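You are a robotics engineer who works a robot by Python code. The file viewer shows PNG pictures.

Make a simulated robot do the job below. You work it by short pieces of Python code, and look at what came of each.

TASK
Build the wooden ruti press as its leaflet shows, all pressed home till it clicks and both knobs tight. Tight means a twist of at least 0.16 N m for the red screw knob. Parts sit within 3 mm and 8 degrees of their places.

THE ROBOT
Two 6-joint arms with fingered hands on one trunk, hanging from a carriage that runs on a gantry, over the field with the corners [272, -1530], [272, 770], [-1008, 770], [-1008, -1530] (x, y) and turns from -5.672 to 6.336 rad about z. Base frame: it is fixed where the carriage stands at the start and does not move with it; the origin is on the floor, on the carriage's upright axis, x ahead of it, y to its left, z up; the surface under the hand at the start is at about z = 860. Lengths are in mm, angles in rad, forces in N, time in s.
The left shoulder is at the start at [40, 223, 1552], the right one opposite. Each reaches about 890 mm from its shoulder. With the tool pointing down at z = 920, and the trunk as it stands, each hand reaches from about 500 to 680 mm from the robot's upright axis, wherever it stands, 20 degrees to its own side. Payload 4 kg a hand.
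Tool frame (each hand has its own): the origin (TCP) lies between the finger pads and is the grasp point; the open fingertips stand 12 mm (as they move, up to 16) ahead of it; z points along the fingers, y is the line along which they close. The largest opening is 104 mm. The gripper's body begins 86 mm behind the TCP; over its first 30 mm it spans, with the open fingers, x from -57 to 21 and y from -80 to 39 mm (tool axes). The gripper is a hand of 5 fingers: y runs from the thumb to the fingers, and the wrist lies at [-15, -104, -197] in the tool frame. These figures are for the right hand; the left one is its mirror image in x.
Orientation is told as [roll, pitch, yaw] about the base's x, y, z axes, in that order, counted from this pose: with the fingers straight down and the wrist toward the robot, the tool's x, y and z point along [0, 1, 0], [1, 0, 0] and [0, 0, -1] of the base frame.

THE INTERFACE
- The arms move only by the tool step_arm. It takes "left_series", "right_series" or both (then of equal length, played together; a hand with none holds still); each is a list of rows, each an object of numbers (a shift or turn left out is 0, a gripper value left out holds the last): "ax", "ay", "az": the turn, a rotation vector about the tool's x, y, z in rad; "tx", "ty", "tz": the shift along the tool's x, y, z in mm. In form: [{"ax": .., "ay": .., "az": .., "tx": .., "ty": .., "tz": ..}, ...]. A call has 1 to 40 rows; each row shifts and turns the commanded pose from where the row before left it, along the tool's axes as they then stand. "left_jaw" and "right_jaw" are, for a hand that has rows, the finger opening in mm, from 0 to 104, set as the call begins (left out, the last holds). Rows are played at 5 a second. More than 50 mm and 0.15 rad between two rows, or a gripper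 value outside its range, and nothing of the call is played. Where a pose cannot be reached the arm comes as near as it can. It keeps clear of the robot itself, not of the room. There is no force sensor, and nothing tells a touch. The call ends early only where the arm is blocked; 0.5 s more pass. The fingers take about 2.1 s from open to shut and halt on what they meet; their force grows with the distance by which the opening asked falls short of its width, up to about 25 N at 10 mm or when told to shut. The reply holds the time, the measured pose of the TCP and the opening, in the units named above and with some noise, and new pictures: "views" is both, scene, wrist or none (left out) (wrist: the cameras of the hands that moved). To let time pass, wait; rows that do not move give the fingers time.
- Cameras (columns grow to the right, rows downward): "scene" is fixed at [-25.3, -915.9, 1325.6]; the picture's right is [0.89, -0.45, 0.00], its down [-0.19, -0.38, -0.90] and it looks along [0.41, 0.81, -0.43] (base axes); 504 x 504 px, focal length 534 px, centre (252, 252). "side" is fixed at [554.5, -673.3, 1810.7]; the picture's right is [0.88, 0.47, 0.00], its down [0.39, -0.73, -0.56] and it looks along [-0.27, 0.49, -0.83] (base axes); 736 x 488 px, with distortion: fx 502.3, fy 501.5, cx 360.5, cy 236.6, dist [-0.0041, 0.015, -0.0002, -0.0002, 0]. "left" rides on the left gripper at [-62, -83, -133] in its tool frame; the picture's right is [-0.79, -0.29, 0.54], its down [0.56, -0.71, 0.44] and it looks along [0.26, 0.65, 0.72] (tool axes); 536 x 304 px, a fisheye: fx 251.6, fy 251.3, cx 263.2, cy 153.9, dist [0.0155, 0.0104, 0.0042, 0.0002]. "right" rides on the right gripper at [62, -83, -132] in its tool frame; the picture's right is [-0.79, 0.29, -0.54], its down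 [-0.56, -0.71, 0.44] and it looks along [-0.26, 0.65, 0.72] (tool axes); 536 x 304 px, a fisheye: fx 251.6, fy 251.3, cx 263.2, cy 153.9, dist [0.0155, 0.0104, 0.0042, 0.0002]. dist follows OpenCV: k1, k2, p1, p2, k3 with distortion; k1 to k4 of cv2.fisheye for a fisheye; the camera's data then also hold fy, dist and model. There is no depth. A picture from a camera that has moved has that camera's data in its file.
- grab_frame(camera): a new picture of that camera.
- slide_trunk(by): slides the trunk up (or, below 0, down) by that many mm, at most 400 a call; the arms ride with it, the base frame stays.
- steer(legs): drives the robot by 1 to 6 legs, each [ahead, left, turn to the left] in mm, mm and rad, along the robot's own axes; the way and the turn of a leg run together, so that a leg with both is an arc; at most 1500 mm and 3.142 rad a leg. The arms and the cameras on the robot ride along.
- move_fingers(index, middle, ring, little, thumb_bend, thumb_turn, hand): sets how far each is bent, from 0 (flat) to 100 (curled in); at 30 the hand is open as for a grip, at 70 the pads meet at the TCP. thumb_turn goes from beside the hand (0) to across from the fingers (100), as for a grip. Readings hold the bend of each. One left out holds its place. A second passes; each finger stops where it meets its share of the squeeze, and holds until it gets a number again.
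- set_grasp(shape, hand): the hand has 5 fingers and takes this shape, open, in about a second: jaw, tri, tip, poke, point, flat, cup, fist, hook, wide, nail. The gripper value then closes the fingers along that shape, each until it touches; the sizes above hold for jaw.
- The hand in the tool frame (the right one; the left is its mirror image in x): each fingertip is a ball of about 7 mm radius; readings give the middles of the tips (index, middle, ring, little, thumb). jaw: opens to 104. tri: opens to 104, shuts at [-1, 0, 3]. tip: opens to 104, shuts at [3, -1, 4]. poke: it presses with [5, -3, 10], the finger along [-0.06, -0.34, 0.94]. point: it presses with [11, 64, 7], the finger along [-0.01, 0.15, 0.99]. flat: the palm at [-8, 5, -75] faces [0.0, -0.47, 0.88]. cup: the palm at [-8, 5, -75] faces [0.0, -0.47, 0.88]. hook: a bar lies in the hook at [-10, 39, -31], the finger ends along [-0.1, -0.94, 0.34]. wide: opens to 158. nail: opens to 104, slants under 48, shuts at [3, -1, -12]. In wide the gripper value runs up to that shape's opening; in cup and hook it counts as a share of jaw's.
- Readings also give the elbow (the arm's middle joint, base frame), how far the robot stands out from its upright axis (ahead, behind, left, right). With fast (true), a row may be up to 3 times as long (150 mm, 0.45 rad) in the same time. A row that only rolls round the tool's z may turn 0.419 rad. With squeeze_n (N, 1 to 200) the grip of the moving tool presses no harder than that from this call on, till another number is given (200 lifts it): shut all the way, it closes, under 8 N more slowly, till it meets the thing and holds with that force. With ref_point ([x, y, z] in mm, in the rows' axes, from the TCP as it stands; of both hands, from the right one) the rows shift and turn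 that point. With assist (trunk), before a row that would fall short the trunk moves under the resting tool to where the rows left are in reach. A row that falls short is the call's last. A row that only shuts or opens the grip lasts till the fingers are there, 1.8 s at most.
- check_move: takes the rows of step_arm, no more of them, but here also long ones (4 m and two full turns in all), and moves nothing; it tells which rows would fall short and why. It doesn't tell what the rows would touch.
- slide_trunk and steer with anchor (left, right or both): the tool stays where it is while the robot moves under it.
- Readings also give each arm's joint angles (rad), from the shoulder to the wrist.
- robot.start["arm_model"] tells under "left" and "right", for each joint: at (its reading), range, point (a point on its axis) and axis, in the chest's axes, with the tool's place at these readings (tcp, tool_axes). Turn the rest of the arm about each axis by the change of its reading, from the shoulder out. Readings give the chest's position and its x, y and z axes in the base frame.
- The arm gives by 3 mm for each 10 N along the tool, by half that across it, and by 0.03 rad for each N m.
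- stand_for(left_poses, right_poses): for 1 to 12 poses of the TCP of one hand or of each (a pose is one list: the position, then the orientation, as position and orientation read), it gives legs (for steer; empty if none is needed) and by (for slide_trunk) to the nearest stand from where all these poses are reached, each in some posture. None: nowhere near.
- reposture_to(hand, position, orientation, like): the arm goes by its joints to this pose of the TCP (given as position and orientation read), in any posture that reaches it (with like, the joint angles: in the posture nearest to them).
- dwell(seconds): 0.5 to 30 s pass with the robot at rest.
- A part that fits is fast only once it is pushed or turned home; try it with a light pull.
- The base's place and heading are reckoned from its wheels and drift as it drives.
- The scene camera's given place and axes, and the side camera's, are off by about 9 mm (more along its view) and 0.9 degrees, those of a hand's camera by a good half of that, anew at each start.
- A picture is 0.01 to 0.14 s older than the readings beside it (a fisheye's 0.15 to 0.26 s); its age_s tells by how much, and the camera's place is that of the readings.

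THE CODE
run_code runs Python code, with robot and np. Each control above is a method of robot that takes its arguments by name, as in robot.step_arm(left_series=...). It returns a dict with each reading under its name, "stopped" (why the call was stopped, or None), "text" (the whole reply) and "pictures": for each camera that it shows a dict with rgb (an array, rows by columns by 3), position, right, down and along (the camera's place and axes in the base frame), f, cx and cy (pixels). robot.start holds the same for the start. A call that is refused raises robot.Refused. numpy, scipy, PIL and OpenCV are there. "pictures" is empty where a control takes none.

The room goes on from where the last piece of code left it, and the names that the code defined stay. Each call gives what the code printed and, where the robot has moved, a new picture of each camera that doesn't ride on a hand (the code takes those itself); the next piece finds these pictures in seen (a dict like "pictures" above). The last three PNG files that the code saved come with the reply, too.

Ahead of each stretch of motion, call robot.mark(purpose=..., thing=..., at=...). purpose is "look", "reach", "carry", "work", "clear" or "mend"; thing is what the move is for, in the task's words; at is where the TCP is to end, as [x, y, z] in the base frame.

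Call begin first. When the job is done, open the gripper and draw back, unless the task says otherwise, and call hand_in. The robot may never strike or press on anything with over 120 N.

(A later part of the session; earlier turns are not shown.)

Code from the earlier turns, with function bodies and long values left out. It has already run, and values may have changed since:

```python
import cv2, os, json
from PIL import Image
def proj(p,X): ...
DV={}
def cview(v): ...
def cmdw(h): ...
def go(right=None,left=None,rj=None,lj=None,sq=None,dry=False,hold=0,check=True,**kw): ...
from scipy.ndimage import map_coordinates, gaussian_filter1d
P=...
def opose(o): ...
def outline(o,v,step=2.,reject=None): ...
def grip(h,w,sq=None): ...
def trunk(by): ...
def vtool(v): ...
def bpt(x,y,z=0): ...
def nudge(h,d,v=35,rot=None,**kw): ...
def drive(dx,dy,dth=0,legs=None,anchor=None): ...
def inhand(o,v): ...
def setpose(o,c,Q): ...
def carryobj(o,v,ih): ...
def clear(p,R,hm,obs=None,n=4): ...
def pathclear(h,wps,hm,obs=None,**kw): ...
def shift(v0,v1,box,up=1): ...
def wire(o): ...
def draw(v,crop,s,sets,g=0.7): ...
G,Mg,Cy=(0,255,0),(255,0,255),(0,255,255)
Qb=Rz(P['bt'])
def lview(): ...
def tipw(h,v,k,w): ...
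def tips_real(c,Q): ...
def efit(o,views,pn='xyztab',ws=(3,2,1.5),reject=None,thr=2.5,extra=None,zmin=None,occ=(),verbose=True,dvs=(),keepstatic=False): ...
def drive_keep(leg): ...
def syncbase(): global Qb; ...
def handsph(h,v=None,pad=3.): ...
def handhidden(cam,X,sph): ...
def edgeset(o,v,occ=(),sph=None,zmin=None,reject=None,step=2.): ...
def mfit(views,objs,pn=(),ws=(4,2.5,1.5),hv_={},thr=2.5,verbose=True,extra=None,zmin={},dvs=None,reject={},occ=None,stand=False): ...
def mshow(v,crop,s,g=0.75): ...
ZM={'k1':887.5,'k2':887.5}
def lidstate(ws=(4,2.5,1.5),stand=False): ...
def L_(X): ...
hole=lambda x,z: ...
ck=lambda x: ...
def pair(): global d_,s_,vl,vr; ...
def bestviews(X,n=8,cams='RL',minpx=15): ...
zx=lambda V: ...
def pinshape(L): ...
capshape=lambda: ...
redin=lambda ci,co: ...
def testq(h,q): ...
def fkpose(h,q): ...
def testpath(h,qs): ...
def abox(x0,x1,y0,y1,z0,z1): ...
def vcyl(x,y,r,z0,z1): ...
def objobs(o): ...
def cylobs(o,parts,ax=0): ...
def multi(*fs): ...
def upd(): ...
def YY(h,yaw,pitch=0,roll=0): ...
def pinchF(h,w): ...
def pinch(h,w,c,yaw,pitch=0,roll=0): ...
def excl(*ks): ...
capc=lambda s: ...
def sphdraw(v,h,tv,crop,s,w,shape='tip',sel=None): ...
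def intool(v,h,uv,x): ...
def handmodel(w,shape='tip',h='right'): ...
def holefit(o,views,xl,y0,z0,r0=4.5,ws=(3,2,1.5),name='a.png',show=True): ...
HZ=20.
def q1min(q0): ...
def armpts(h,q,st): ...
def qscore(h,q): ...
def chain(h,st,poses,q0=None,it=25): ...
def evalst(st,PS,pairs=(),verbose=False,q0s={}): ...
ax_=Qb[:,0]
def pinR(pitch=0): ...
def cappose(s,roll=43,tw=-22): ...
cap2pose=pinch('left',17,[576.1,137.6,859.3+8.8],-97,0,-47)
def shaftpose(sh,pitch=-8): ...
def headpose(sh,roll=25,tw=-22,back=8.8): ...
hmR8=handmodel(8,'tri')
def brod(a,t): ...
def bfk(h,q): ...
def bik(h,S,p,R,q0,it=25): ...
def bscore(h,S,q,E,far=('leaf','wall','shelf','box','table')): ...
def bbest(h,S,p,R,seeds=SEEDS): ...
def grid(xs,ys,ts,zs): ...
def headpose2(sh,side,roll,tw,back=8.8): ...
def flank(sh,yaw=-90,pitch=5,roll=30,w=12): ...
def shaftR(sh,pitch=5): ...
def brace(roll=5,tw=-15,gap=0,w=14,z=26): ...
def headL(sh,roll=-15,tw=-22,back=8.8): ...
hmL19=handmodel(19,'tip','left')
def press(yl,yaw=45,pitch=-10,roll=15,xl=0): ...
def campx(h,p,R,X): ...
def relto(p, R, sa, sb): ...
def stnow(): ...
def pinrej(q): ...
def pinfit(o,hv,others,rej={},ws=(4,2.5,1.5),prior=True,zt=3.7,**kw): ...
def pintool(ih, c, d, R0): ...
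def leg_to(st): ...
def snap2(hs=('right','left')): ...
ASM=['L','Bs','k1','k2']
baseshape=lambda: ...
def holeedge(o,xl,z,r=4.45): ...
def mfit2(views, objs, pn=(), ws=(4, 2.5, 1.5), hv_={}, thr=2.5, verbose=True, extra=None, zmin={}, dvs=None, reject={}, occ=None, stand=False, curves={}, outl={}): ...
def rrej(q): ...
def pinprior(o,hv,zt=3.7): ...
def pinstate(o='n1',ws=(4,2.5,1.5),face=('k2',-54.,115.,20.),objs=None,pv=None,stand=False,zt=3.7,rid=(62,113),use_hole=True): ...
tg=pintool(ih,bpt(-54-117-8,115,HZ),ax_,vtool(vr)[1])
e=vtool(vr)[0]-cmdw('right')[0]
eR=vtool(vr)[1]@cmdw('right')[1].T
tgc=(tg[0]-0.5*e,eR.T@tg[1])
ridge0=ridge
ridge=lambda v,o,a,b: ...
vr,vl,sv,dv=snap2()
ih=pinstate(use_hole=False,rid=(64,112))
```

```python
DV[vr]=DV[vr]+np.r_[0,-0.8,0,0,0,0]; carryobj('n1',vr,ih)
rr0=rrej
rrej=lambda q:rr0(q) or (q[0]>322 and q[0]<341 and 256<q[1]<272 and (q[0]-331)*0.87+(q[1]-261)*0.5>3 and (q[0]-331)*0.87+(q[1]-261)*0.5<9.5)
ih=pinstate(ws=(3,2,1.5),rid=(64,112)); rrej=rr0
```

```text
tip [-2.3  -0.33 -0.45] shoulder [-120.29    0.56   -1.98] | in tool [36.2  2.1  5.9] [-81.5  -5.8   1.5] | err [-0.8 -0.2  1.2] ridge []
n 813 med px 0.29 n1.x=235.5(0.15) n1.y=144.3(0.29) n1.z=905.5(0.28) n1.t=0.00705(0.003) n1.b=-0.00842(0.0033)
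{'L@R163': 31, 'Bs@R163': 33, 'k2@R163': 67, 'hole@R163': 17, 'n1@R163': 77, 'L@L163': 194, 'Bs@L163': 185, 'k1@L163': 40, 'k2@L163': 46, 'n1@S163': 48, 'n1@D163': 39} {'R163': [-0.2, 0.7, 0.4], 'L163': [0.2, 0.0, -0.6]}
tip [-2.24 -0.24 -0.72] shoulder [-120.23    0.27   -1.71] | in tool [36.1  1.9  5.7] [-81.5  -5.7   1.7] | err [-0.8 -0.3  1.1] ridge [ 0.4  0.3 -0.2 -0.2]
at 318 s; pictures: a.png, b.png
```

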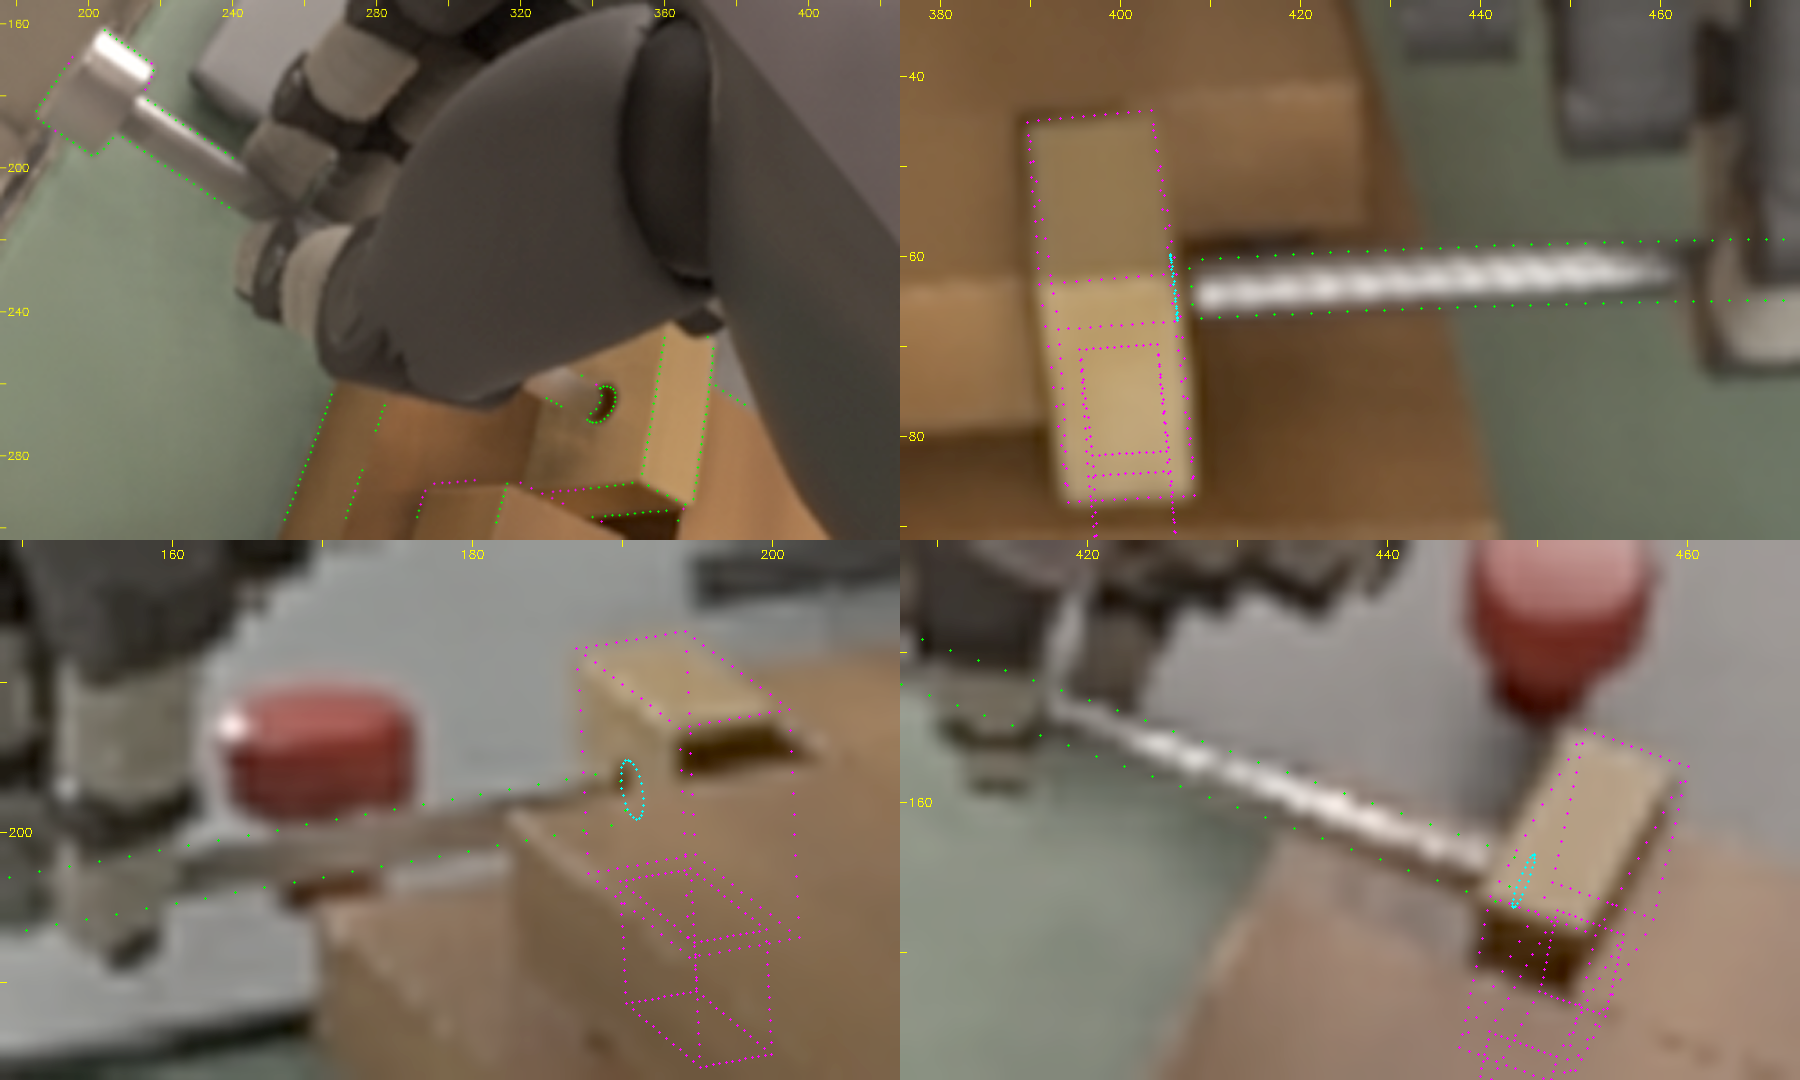

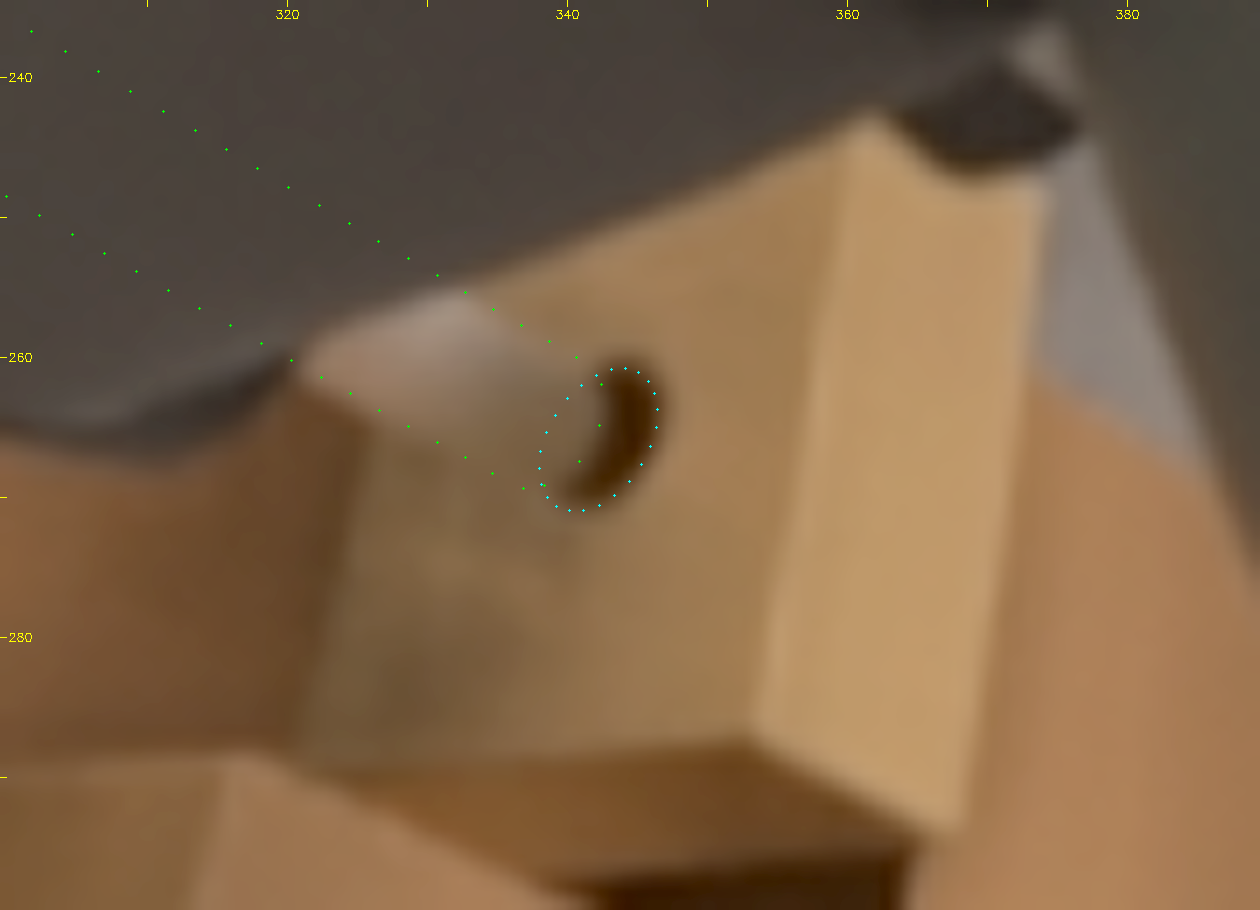

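```python
robot.mark(purpose='work',thing='long pin',at=[336,146,911])
c,C=cmdw('right'); v_prev=(vr,vl)
go(right=[(c+Qb@[1.0,0.5,1.2],C,5,0.5),(c+Qb@[9,0.5,1.2],C,10)])
vr,vl,sv,dv=snap2(); ih_before=ih; carryobj('n1',vr,ih); ih=pinstate(use_hole=False,rid=(64,106))
print('base shift in left view',shift(v_prev[1],vl,(310,40,400,110)))
```

```text
r t=320.0 pos [280.7 144.2 911.3] err [-0.9 -1.6  1. ] roterr [ 0.07  0.17 -0.06] w 2.6 chest 1623
tip [ 6.51  2.38 -0.96] shoulder [-111.47    0.32   -1.67] | in tool [36.   1.5  6. ] [-81.9  -2.9   2.5] | err [-1.2 -0.5  0.4] ridge []
n 760 med px 0.29 n1.x=244.2(0.16) n1.y=143.8(0.29) n1.z=906.0(0.31) n1.t=0.0217(0.0039) n1.b=-0.0127(0.0042)
{'L@R164': 46, 'Bs@R164': 34, 'k2@R164': 60, 'n1@R164': 66, 'L@L164': 186, 'Bs@L164': 167, 'k1@L164': 41, 'k2@L164': 46, 'n1@S164': 44, 'n1@D164': 36} {'R164': [-0.9, 1.5, 0.0], 'L164': [-0.4, -0.6, -1.1]}
tip [6.41 0.94 0.27] shoulder [-111.58   -0.28   -1.23] | in tool [36.   1.3  5.6] [-81.8  -4.2   1.3] | err [-1.3 -0.9  0.4] ridge [ 0.4  0.4 -0.  -0.3]
base shift in left view [-0.   -0.02  0.95 -0.26]
at 320 s; pictures: scene, side, a.png, b.png
```

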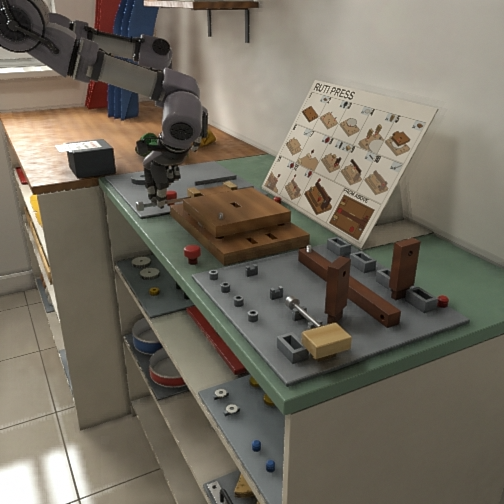

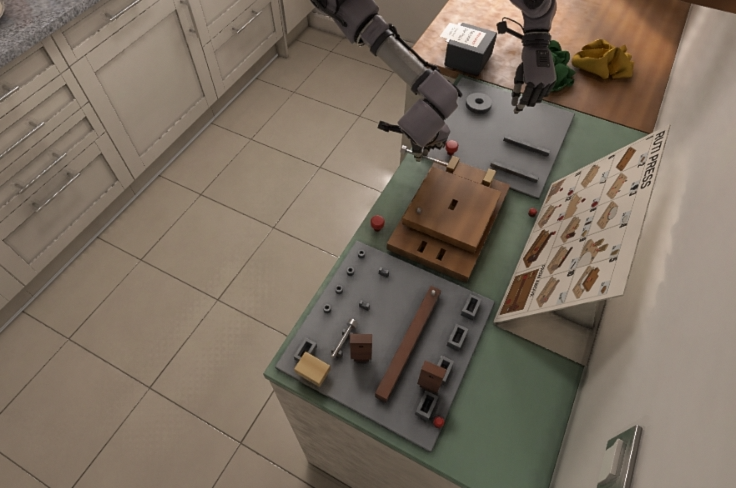

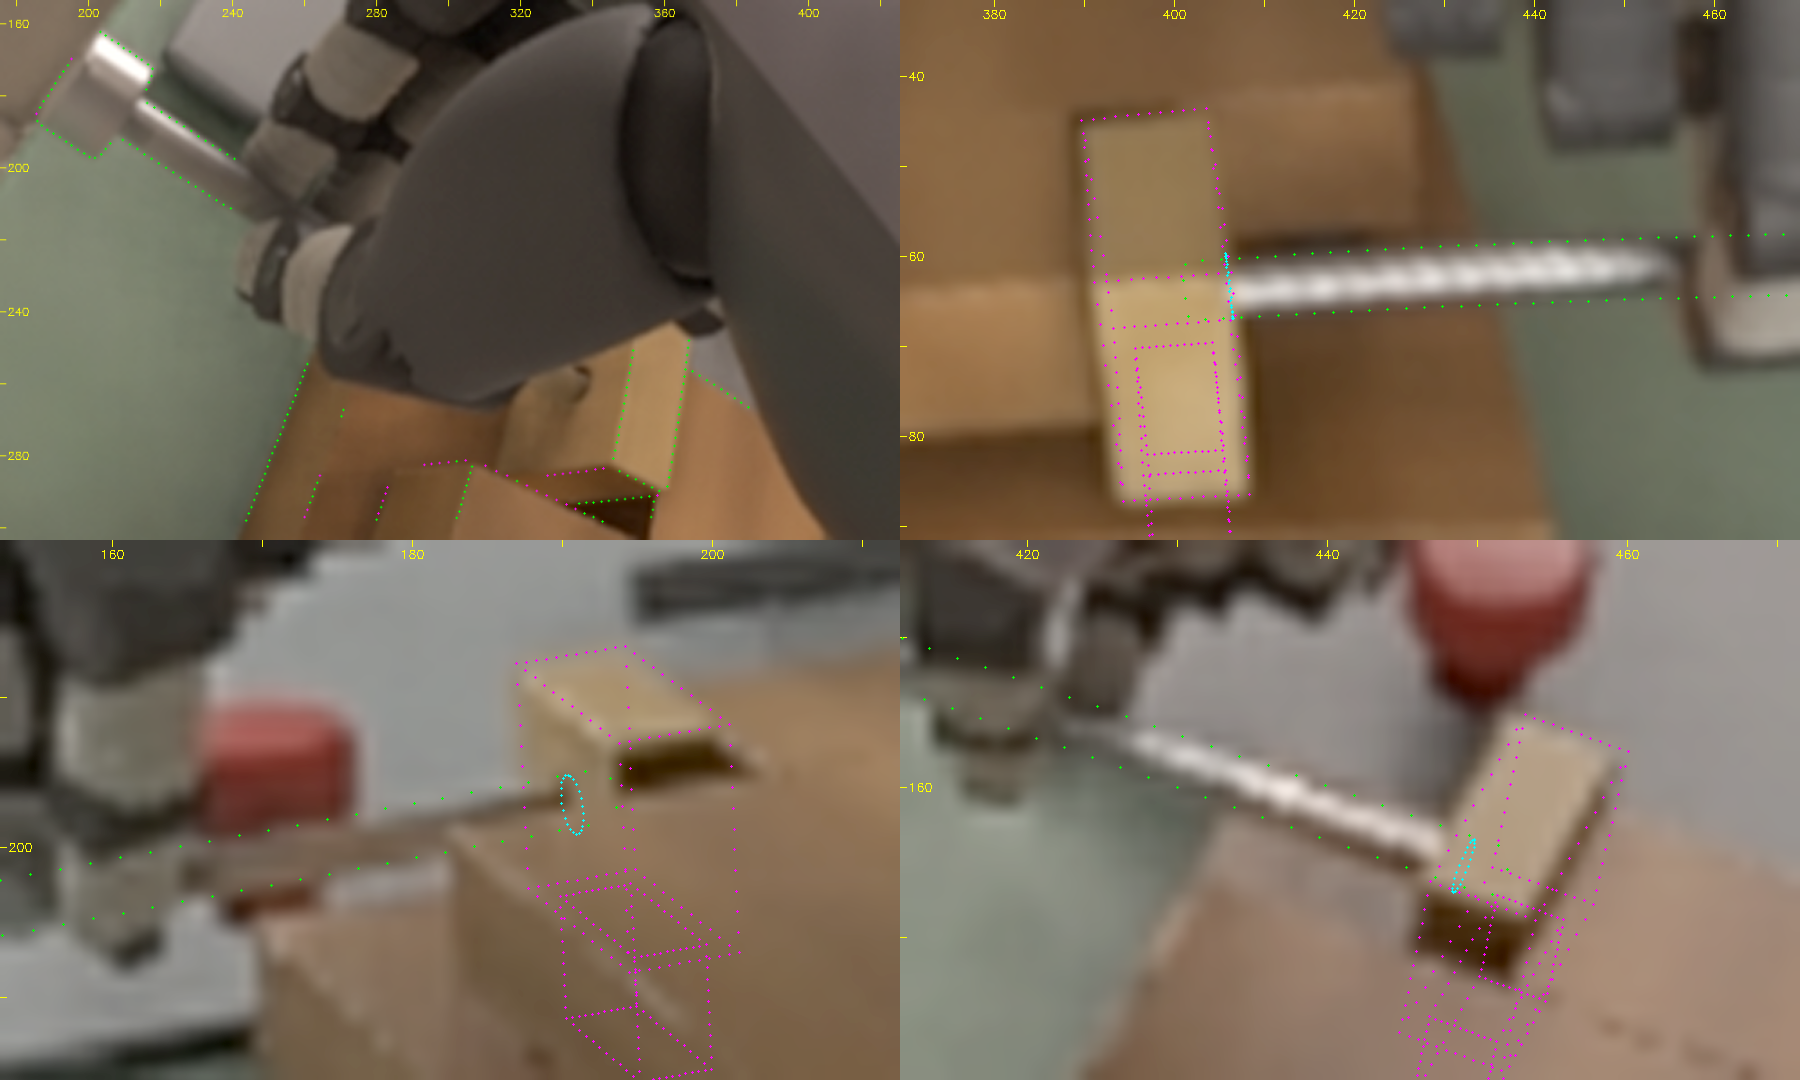

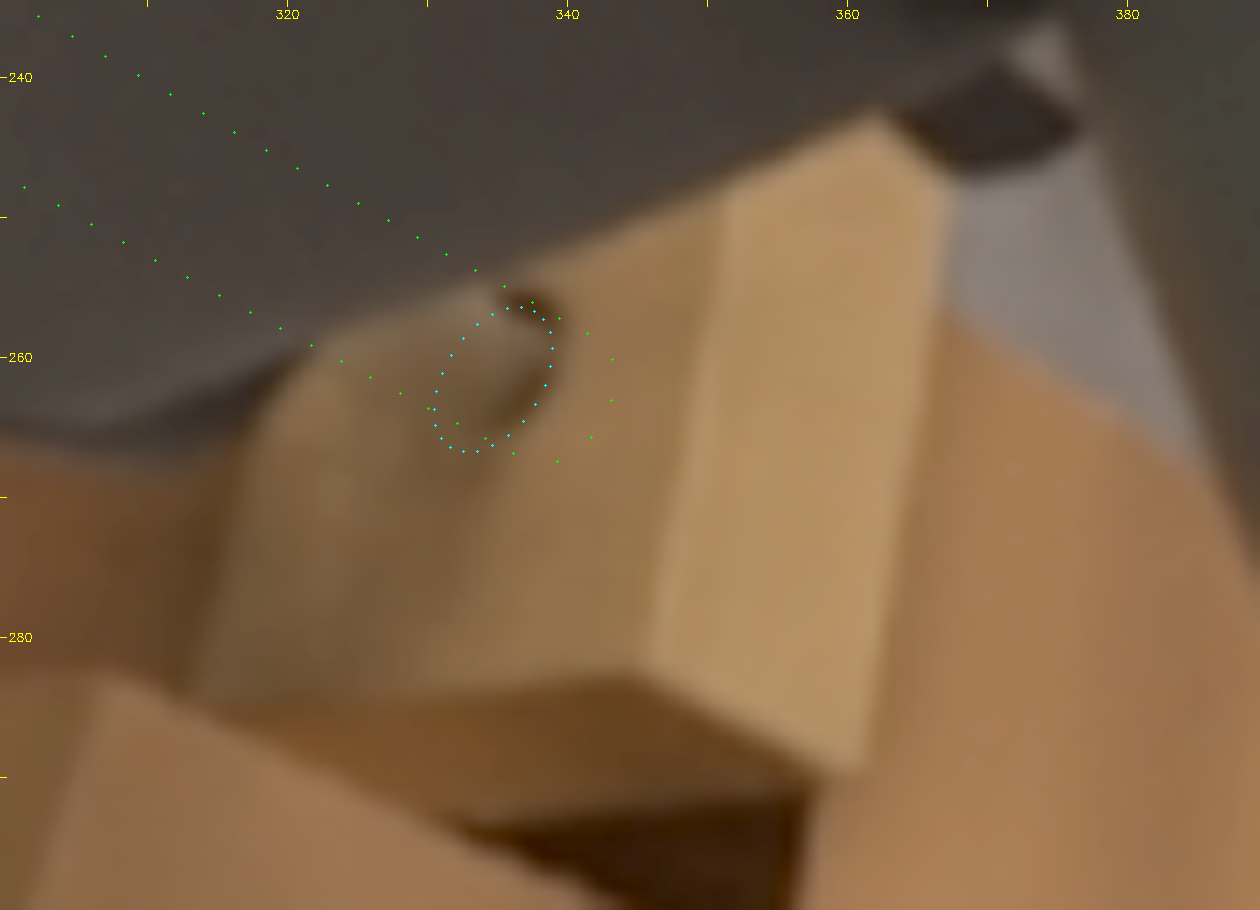

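```python
c,C=cmdw('right'); v_prev=(vr,vl,sv,dv)
go(right=[(c+Qb@[5,0.9,1.1],C,14,2),(c+Qb@[18,0.9,1.1],C,14)])
vr,vl,sv,dv=snap2(); carryobj('n1',vr,ih); ih=pinstate(use_hole=False,rid=(64,88))
print('left view: tongue',shift(v_prev[1],vl,(340,55,385,90)),'cheek',shift(v_prev[1],vl,(385,66,412,95)),'base',shift(v_prev[1],vl,(300,85,440,110)))
```

```text
r t=321.8 pos [299.5 143.7 912.7] err [-0.1 -3.2  1.3] roterr [ 0.07  0.17 -0.06] w 2.6 chest 1623
tip [23.81  2.98  0.47] shoulder [-94.18   1.7   -0.28] | in tool [36.   1.7  5.9] [-81.8  -3.6   2.2] | err [-1.9 -0.2  0.5] ridge []
n 740 med px 0.29 n1.x=261.5(0.13) n1.y=145.8(0.25) n1.z=907.2(0.3) n1.t=0.0123(0.0042) n1.b=-0.0187(0.0048)
{'L@R165': 65, 'Bs@R165': 51, 'k2@R165': 41, 'n1@R165': 65, 'L@L165': 172, 'Bs@L165': 163, 'k1@L165': 41, 'k2@L165': 46, 'n1@S165': 37, 'n1@D165': 31} {'R165': [-0.7, 2.9, 0.6], 'L165': [-0.4, -0.8, -1.2]}
tip [23.76  1.6   2.15] shoulder [-94.22   1.5   -0.07] | in tool [36.1  1.6  5.6] [-81.6  -4.9   0.4] | err [-1.9 -0.3  0.4] ridge [0.4 0.1]
left view: tongue [0.05 0.05 1.03 0.55] cheek [0.01 0.05 1.02 1.44] base [0.04 0.05 1.02 0.92]
at 322 s; pictures: scene, side, a.png, b.png
```

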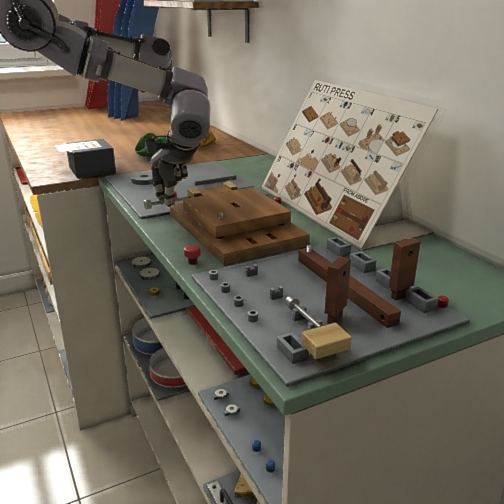

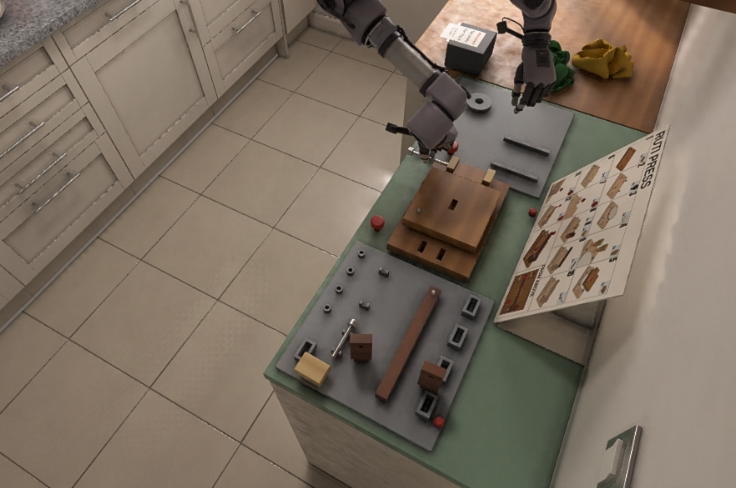

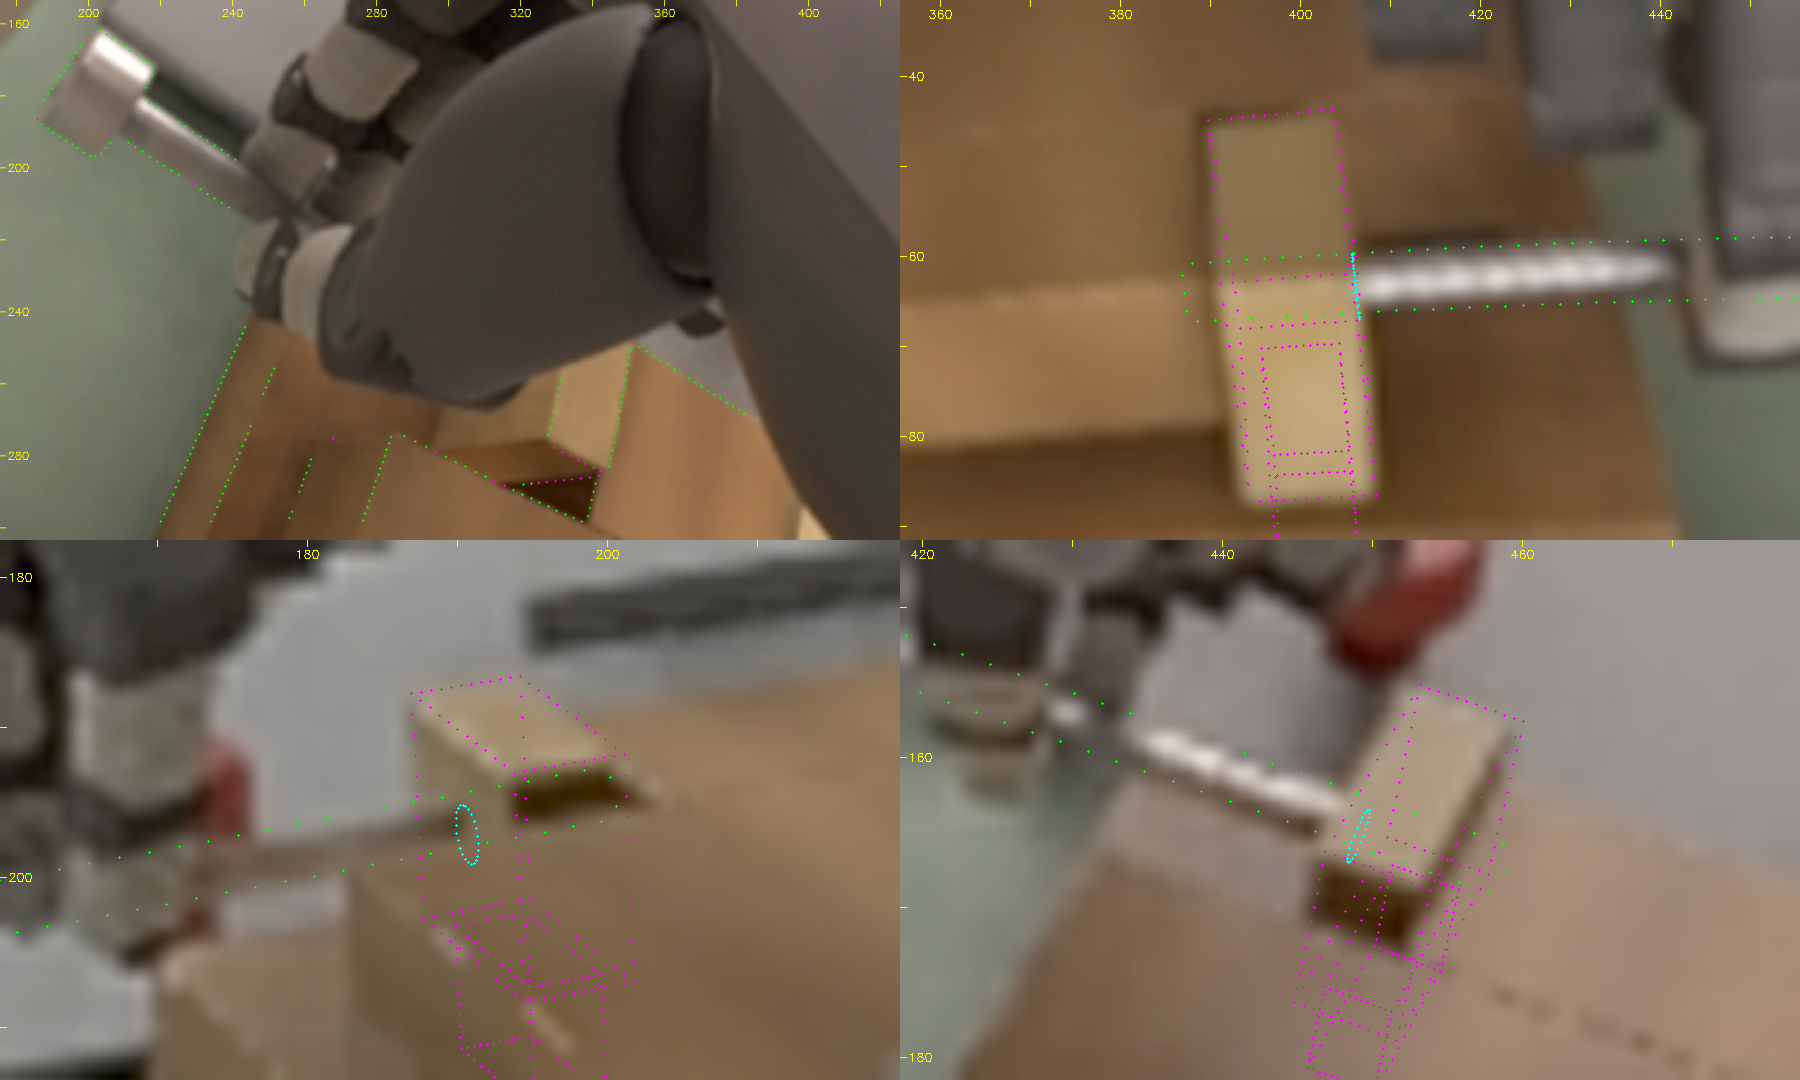

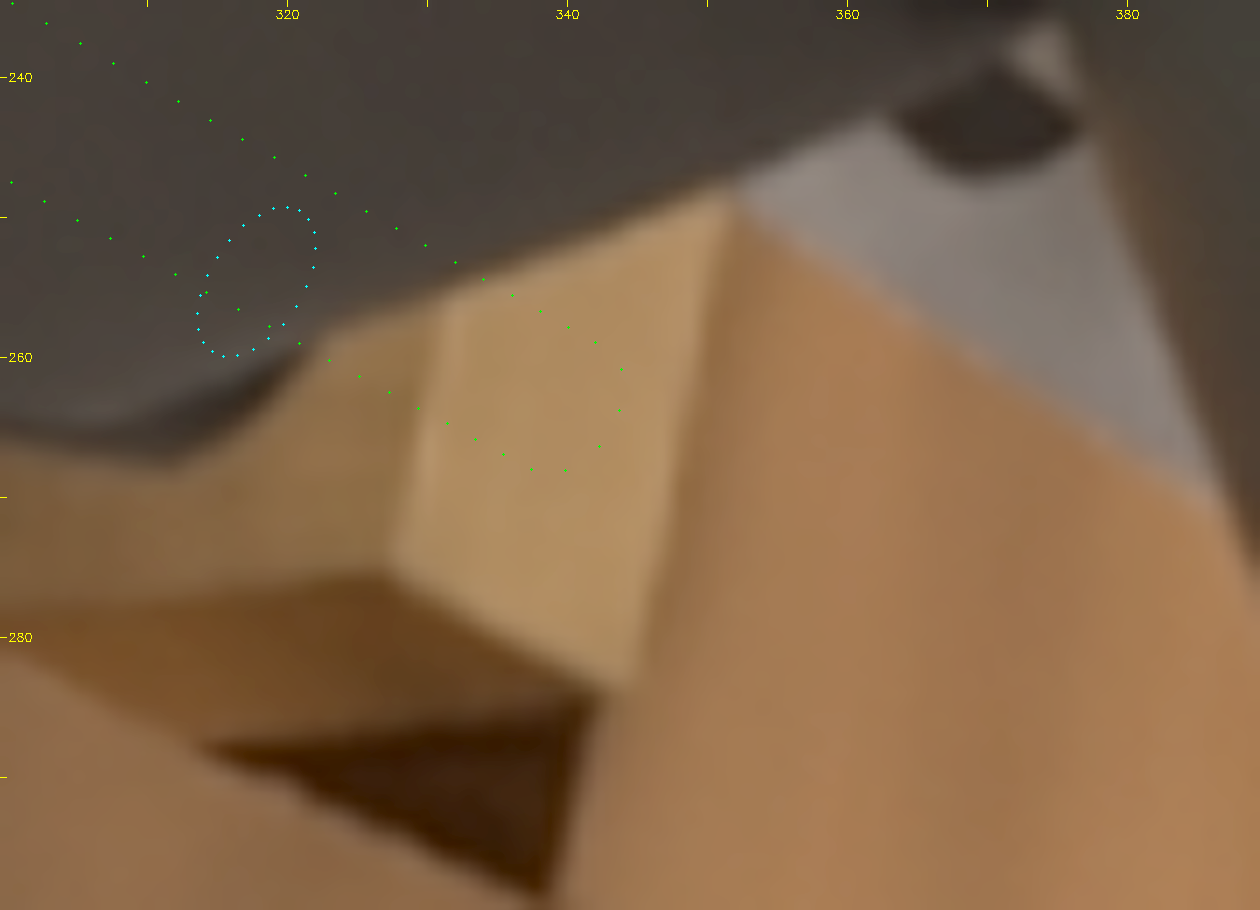

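```python
c,C=cmdw('right'); v_prev=(vr,vl,sv,dv); print(clear(c+Qb@[35,-0.3,0],C,handmodel(4,'tri'),excl('pin1')),clear(c+Qb@[35,-0.3,0],C,handmodel(16,'tri'),excl('pin1')))
go(right=[(c+Qb@[35,-0.3,0],C,28)])
vr,vl,sv,dv=snap2(); carryobj('n1',vr,ih)
print('left view: tongue',shift(v_prev[1],vl,(340,55,385,90)),'base',shift(v_prev[1],vl,(300,85,440,110)))
print('head in hand',shift(v_prev[0],vr,(196,166,216,190)))
Image.fromarray(np.vstack([draw(vr,(100,120,420,304),4,[(outline('n1',vr)()[0],G)]),draw(vl,(216,0,536,130),4,[(outline('n1',vl)()[0],G)])])).save('a.png')
```

```text
{'k2': 4.2, 'lid': 6.8, 'base': 11.7, 'knobB': 32.1} {'lid': 2.0, 'k2': 4.9, 'base': 11.7, 'knobB': 28.7}
r t=323.6 pos [334.8 144.2 911.9] err [ 0.2 -2.9  0.5] roterr [ 0.07  0.17 -0.06] w 2.6 chest 1623
left view: tongue [0.04 0.01 0.98 3.26] base [-0.17 -0.12  1.    0.45]
head in hand [0.02 0.26 0.98 7.69]
at 324 s; pictures: scene, side, a.png
```

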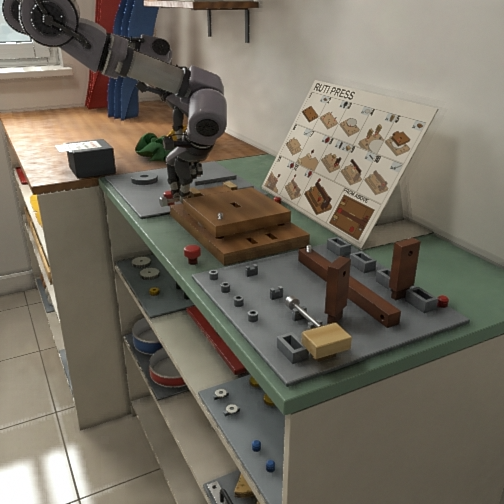

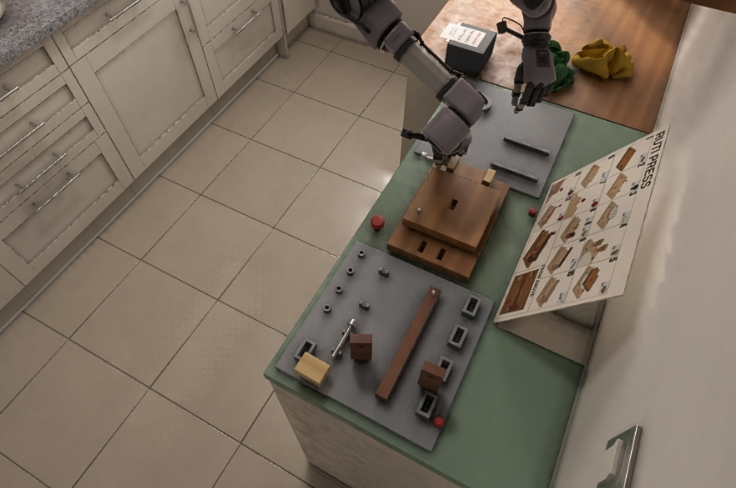

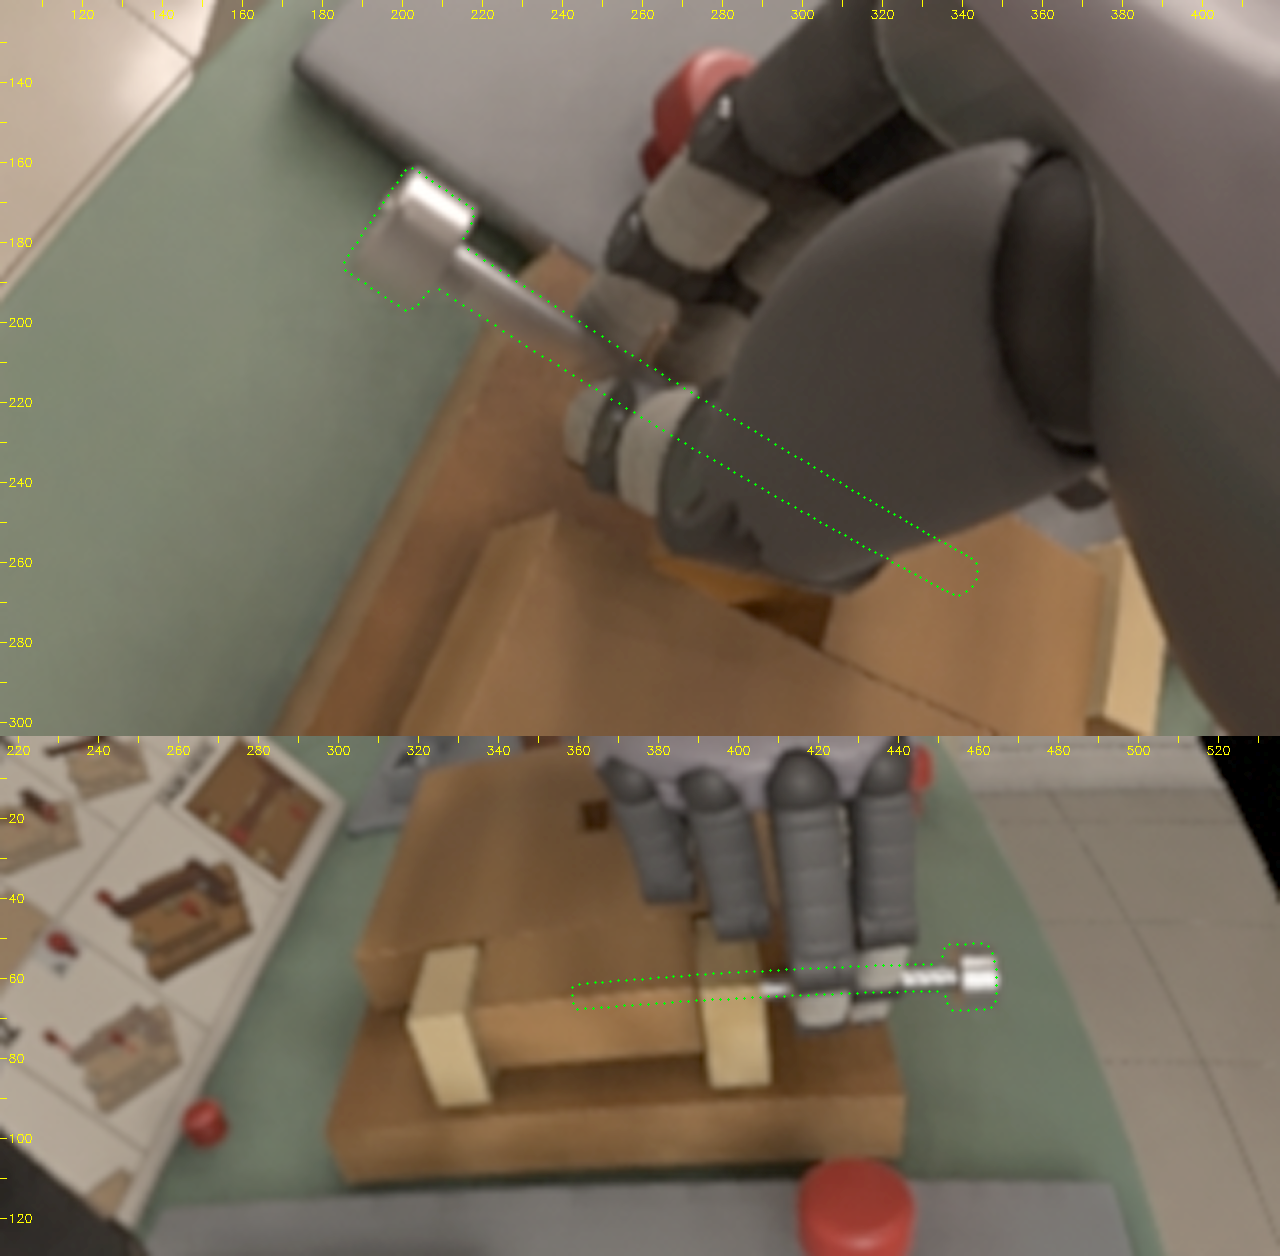

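```python
setpose('n1',bpt(-54-59,115,HZ),Qb); upd()
def pressT(xl,yl,z=0,yaw=70,pitch=-10,roll=8): R=YY('right',yaw,pitch,roll); return bpt(xl,yl,32+7.5+z)-R@[0,0,4.3],R
def up(ps,d): return ps[0]+np.asarray(d,float),ps[1]
def back(ps,d): return ps[0]-d*ps[1][:,2],ps[1]
S0=grid(np.arange(120,250,15),np.arange(80,200,10),np.arange(-0.35,-0.05,0.05),[1520,1550,1580]); D_={}
for nm,h,ps in [('capP','left',cappose(0)),('capP14','left',cappose(14)),('cap2','left',cap2pose),('cap2up','left',up(cap2pose,[0,0,50])),('hup','left',up(headL(-113,-10),[0,0,35])),('h0','left',headL(-54,-10)),('p','right',pressT(-25,10)),('pup','right',pressT(-25,10,30))]:
    D_[nm]=bbest(h,S0,*ps)
t=np.min([v[0] for v in D_.values()],0)
for i in np.argsort(-t)[:6]: print(S0[i].round(2),t[i].round(2),{k:round(float(v[0][i]),2) for k,v in D_.items()})
for k,v in D_.items(): print('     ',k,v[1][np.argmax(t)].round(2))
def hh(pr,hr,pl,hl):
    A=pr[0]+hr[0]@pr[1].T; B_=pl[0]+hl[0]@pl[1].T; return round(float((np.linalg.norm(A[:,None]-B_[None],axis=2)-hr[1][:,None]-hl[1][None]).min()),1)
hmT0=handmodel(0,'tri')
print(hh(pressT(-25,10),hmT0,headL(-54,-10),hmL19),hh(pressT(-25,10),hmT0,cappose(0),hmL19),hh(pressT(-25,10),hmT0,cap2pose,hmL19),clear(*pressT(-25,10),hmT0))
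print(campx('right',*pressT(-25,10),[bpt(-54,115,20),bpt(-120,115,20),bpt(54,115,20)]))
```

```text
[ 195.   150.    -0.2 1580. ] -0.01 {'capP': 0.11, 'capP14': 0.06, 'cap2': 0.06, 'cap2up': -0.01, 'hup': -0.01, 'h0': 0.05, 'p': 0.03, 'pup': 0.01}
[ 240.   140.    -0.2 1580. ] -0.01 {'capP': 0.16, 'capP14': 0.17, 'cap2': 0.06, 'cap2up': -0.01, 'hup': 0.01, 'h0': 0.06, 'p': 0.02, 'pup': -0.01}
[ 225.    150.     -0.25 1580.  ] -0.01 {'capP': 0.18, 'capP14': 0.19, 'cap2': 0.07, 'cap2up': -0.0, 'hup': -0.01, 'h0': 0.05, 'p': 0.01, 'pup': -0.01}
[ 240.    130.     -0.15 1580.  ] -0.01 {'capP': 0.15, 'capP14': 0.15, 'cap2': 0.06, 'cap2up': -0.01, 'hup': 0.04, 'h0': 0.08, 'p': 0.02, 'pup': -0.01}
[ 195.    140.     -0.15 1580.  ] -0.01 {'capP': 0.04, 'capP14': 0.01, 'cap2': 0.05, 'cap2up': -0.01, 'hup': 0.02, 'h0': 0.07, 'p': 0.03, 'pup': 0.01}
[ 225.   140.    -0.2 1580. ] -0.01 {'capP': 0.17, 'capP14': 0.17, 'cap2': 0.06, 'cap2up': -0.0, 'hup': 0.02, 'h0': 0.07, 'p': 0.01, 'pup': -0.01}
      capP [ 0.36 -0.03  0.51  1.07 -1.51 -1.45]
      capP14 [ 0.35 -0.02  0.57  1.07 -1.52 -1.41]
      cap2 [-0.2  -0.13  1.23  1.4  -0.54 -2.78]
      cap2up [-0.31 -0.2   1.5   1.09 -0.6  -2.49]
      hup [-0.83 -0.2   1.82  1.18 -0.96 -2.06]
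      h0 [-0.63 -0.14  1.65  1.21 -0.93 -2.01]
      p [-0.36 -0.16  1.69  0.69 -1.43 -1.58]
      pup [-0.39 -0.18  1.81  0.66 -1.5  -1.53]
64.5 91.9 104.5 {'lid': -1.1, 'base': 30.9, 'stud2': 38.5, 'table': 58.8}
[[210. 120.]
 [142. 101.]
 [303. 148.]]
at 324 s; pictures: none, as the robot has not moved
```

```python
def pressT(xl=-25,yl=-12,z=0,yaw=68,pitch=-16,roll=12): R=YY('right',yaw,pitch,roll); return bpt(xl,yl,32+8+z)-R@[0,-2,4.3],R
S0=grid(np.arange(120,270,15),np.arange(60,200,10),np.arange(-0.35,-0.05,0.05),[1550,1565,1580]); D_={}
for nm,h,ps in [('capP','left',cappose(0)),('capP14','left',cappose(14)),('cap2','left',cap2pose),('cap2up','left',up(cap2pose,[0,0,50])),('hup','left',back(headL(-113,-10),35)),('h0','left',headL(-54,-10)),('p','right',pressT()),('pup','right',pressT(z=30))]:
    D_[nm]=bbest(h,S0,*ps)
t=np.min([v[0] for v in D_.values()],0)
for i in np.argsort(-t)[:6]: print(S0[i].round(2),t[i].round(2),{k:round(float(v[0][i]),2) for k,v in D_.items()})
for k,v in D_.items(): print('     ',k,v[1][np.argmax(t)].round(2))
print(campx('right',*pressT(),[bpt(-54,115,20),bpt(-120,115,20),bpt(54,115,20)]),clear(*pressT(),hmT0))
```

```text
[ 195.    130.     -0.25 1580.  ] 0.06 {'capP': 0.19, 'capP14': 0.11, 'cap2': 0.12, 'cap2up': 0.06, 'hup': 0.11, 'h0': 0.12, 'p': 0.08, 'pup': 0.06}
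[ 255.    100.     -0.15 1580.  ] 0.06 {'capP': 0.19, 'capP14': 0.2, 'cap2': 0.12, 'cap2up': 0.06, 'hup': 0.18, 'h0': 0.17, 'p': 0.08, 'pup': 0.06}
[ 255.   110.    -0.2 1580. ] 0.06 {'capP': 0.21, 'capP14': 0.21, 'cap2': 0.12, 'cap2up': 0.06, 'hup': 0.15, 'h0': 0.15, 'p': 0.08, 'pup': 0.07}
[ 240.    120.     -0.25 1580.  ] 0.06 {'capP': 0.23, 'capP14': 0.23, 'cap2': 0.12, 'cap2up': 0.06, 'hup': 0.13, 'h0': 0.13, 'p': 0.07, 'pup': 0.06}
[ 240.   110.    -0.2 1580. ] 0.06 {'capP': 0.21, 'capP14': 0.22, 'cap2': 0.12, 'cap2up': 0.07, 'hup': 0.16, 'h0': 0.15, 'p': 0.07, 'pup': 0.06}
[ 240.   130.    -0.3 1580. ] 0.06 {'capP': 0.24, 'capP14': 0.25, 'cap2': 0.12, 'cap2up': 0.06, 'hup': 0.1, 'h0': 0.11, 'p': 0.07, 'pup': 0.06}
      capP [ 0.25  0.04  0.69  1.14 -1.55 -1.4 ]
      capP14 [ 0.35  0.04  0.52  1.14 -1.53 -1.46]
      cap2 [-0.24 -0.07  1.27  1.48 -0.52 -2.77]
      cap2up [-0.35 -0.13  1.55  1.16 -0.57 -2.47]
      hup [-0.86 -0.08  1.82  1.34 -0.88 -2.09]
      h0 [-0.67 -0.07  1.67  1.31 -0.88 -2.02]
      p [-0.29 -0.11  1.6   0.84 -1.48 -1.58]
      pup [-0.33 -0.13  1.73  0.82 -1.55 -1.51]
[[203. 121.]
 [141. 106.]
 [291. 144.]] {'lid': -0.9, 'stud2': 24.9, 'base': 31.1, 'table': 59.0}
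at 324 s; pictures: none, as the robot has not moved
```

```python
STC=(225,120,-0.25,1580); s=stnow(); dz=s[3]-STC[3]
tr=relto(*pressT(z=22+dz),STC,s); tl=relto(*up(back(headL(-113,-10),30),[0,0,dz]),STC,s); print(tr[0],tl[0])
robot.mark(purpose='clear',thing='long pin',at=[334,146,960])
c,C=cmdw('right'); cl,Cl=cmdw('left')
grip('right',14)
wr=[(c+[-2,1,42],C,90,12),(tr[0],tr[1],200)]; wl=[(cl+[-40,20,15],Cl,100,12),(tl[0],tl[1],200)]
print(pathclear('right',wr,handmodel(14,'tri')),pathclear('left',wl,hmL19))
robot.mark(purpose='reach',thing='long pin',at=[289,160,935])
go(right=wr,left=wl,lj=31)
drive(0,0,legs=[[float(x) for x in leg_to(STC)]]); trunk(-dz); print(stnow())
vr,vl,sv,dv=snap2()
mfit2([vr,vl],ASM,[],ws=(9,6,4,2.5,1.5),hv_={'right':vr,'left':vl},zmin=ZM,stand=True,reject={vr:rrej})
Image.fromarray(np.vstack([mshow(vr,(0,0,536,304),2),mshow(vl,(0,0,536,304),2)])).save('hands.png')
```

```text
[212.548 238.778 996.422] [111.412 379.159 981.549]
r t=325.1 pos [334.3 143.8 912. ] err [-0.3 -3.3  0.6] roterr [ 0.07  0.17 -0.06] w 14.3 chest 1623
{'pin1': (1.3, 0), 'lid': (2.9, 0), 'k2': (4.7, 0), 'base': (12.1, 0), 'knobB': (29.5, 0)} {'rails': (75.1, 0), 'mat2': (83.0, 0), 'table': (91.0, 0), 'box': (125.7, 45), 'knobB': (138.0, 22)}
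r t=328.7 pos [212.1 235.4 997.4] err [-0.5 -3.4  1. ] roterr [ 0.11  0.16 -0.09] w 14.2 chest 1623
l t=328.7 pos [111.4 377.1 981.5] err [ 0.  -2.1 -0. ] roterr [ 0.24 -0.11  0.3 ] w 30.8 chest 1623
r t=330.7 pos [384.9  18.7 996.9] err [-0.1 -1.   0.3] roterr [ 0.06  0.08 -0.04] w 14.2 chest 1621
l t=330.7 pos [283.1 161.2 981.7] err [ 0.  -0.6 -0. ] roterr [ 0.12 -0.06  0.15] w 30.8 chest 1621
carriage [221.3, 122.9, -0.252]
r t=331.9 pos [385.9  19.1 955.6] err [ 0.9 -0.6  1.6] roterr [ 0.06  0.08 -0.04] w 14.2 chest 1578
l t=331.9 pos [284.7 161.5 939.7] err [ 1.6 -0.3  0.6] roterr [ 0.12 -0.06  0.15] w 30.8 chest 1578
(np.float64(224.77978295070236), np.float64(124.24733285367404), np.float64(-0.25448483724245674), np.float64(1578.3))
n 803 med px 0.27 
stand 11 [0.93 1.86] -0.116
{'L@R167': 204, 'Bs@R167': 211, 'k2@R167': 43, 'L@L167': 81, 'Bs@L167': 227, 'k1@L167': 22} {'R167': [0.7, 0.2, 0.8], 'L167': [-0.7, -0.1, -0.1]}
at 332 s; pictures: scene, side, hands.png
```

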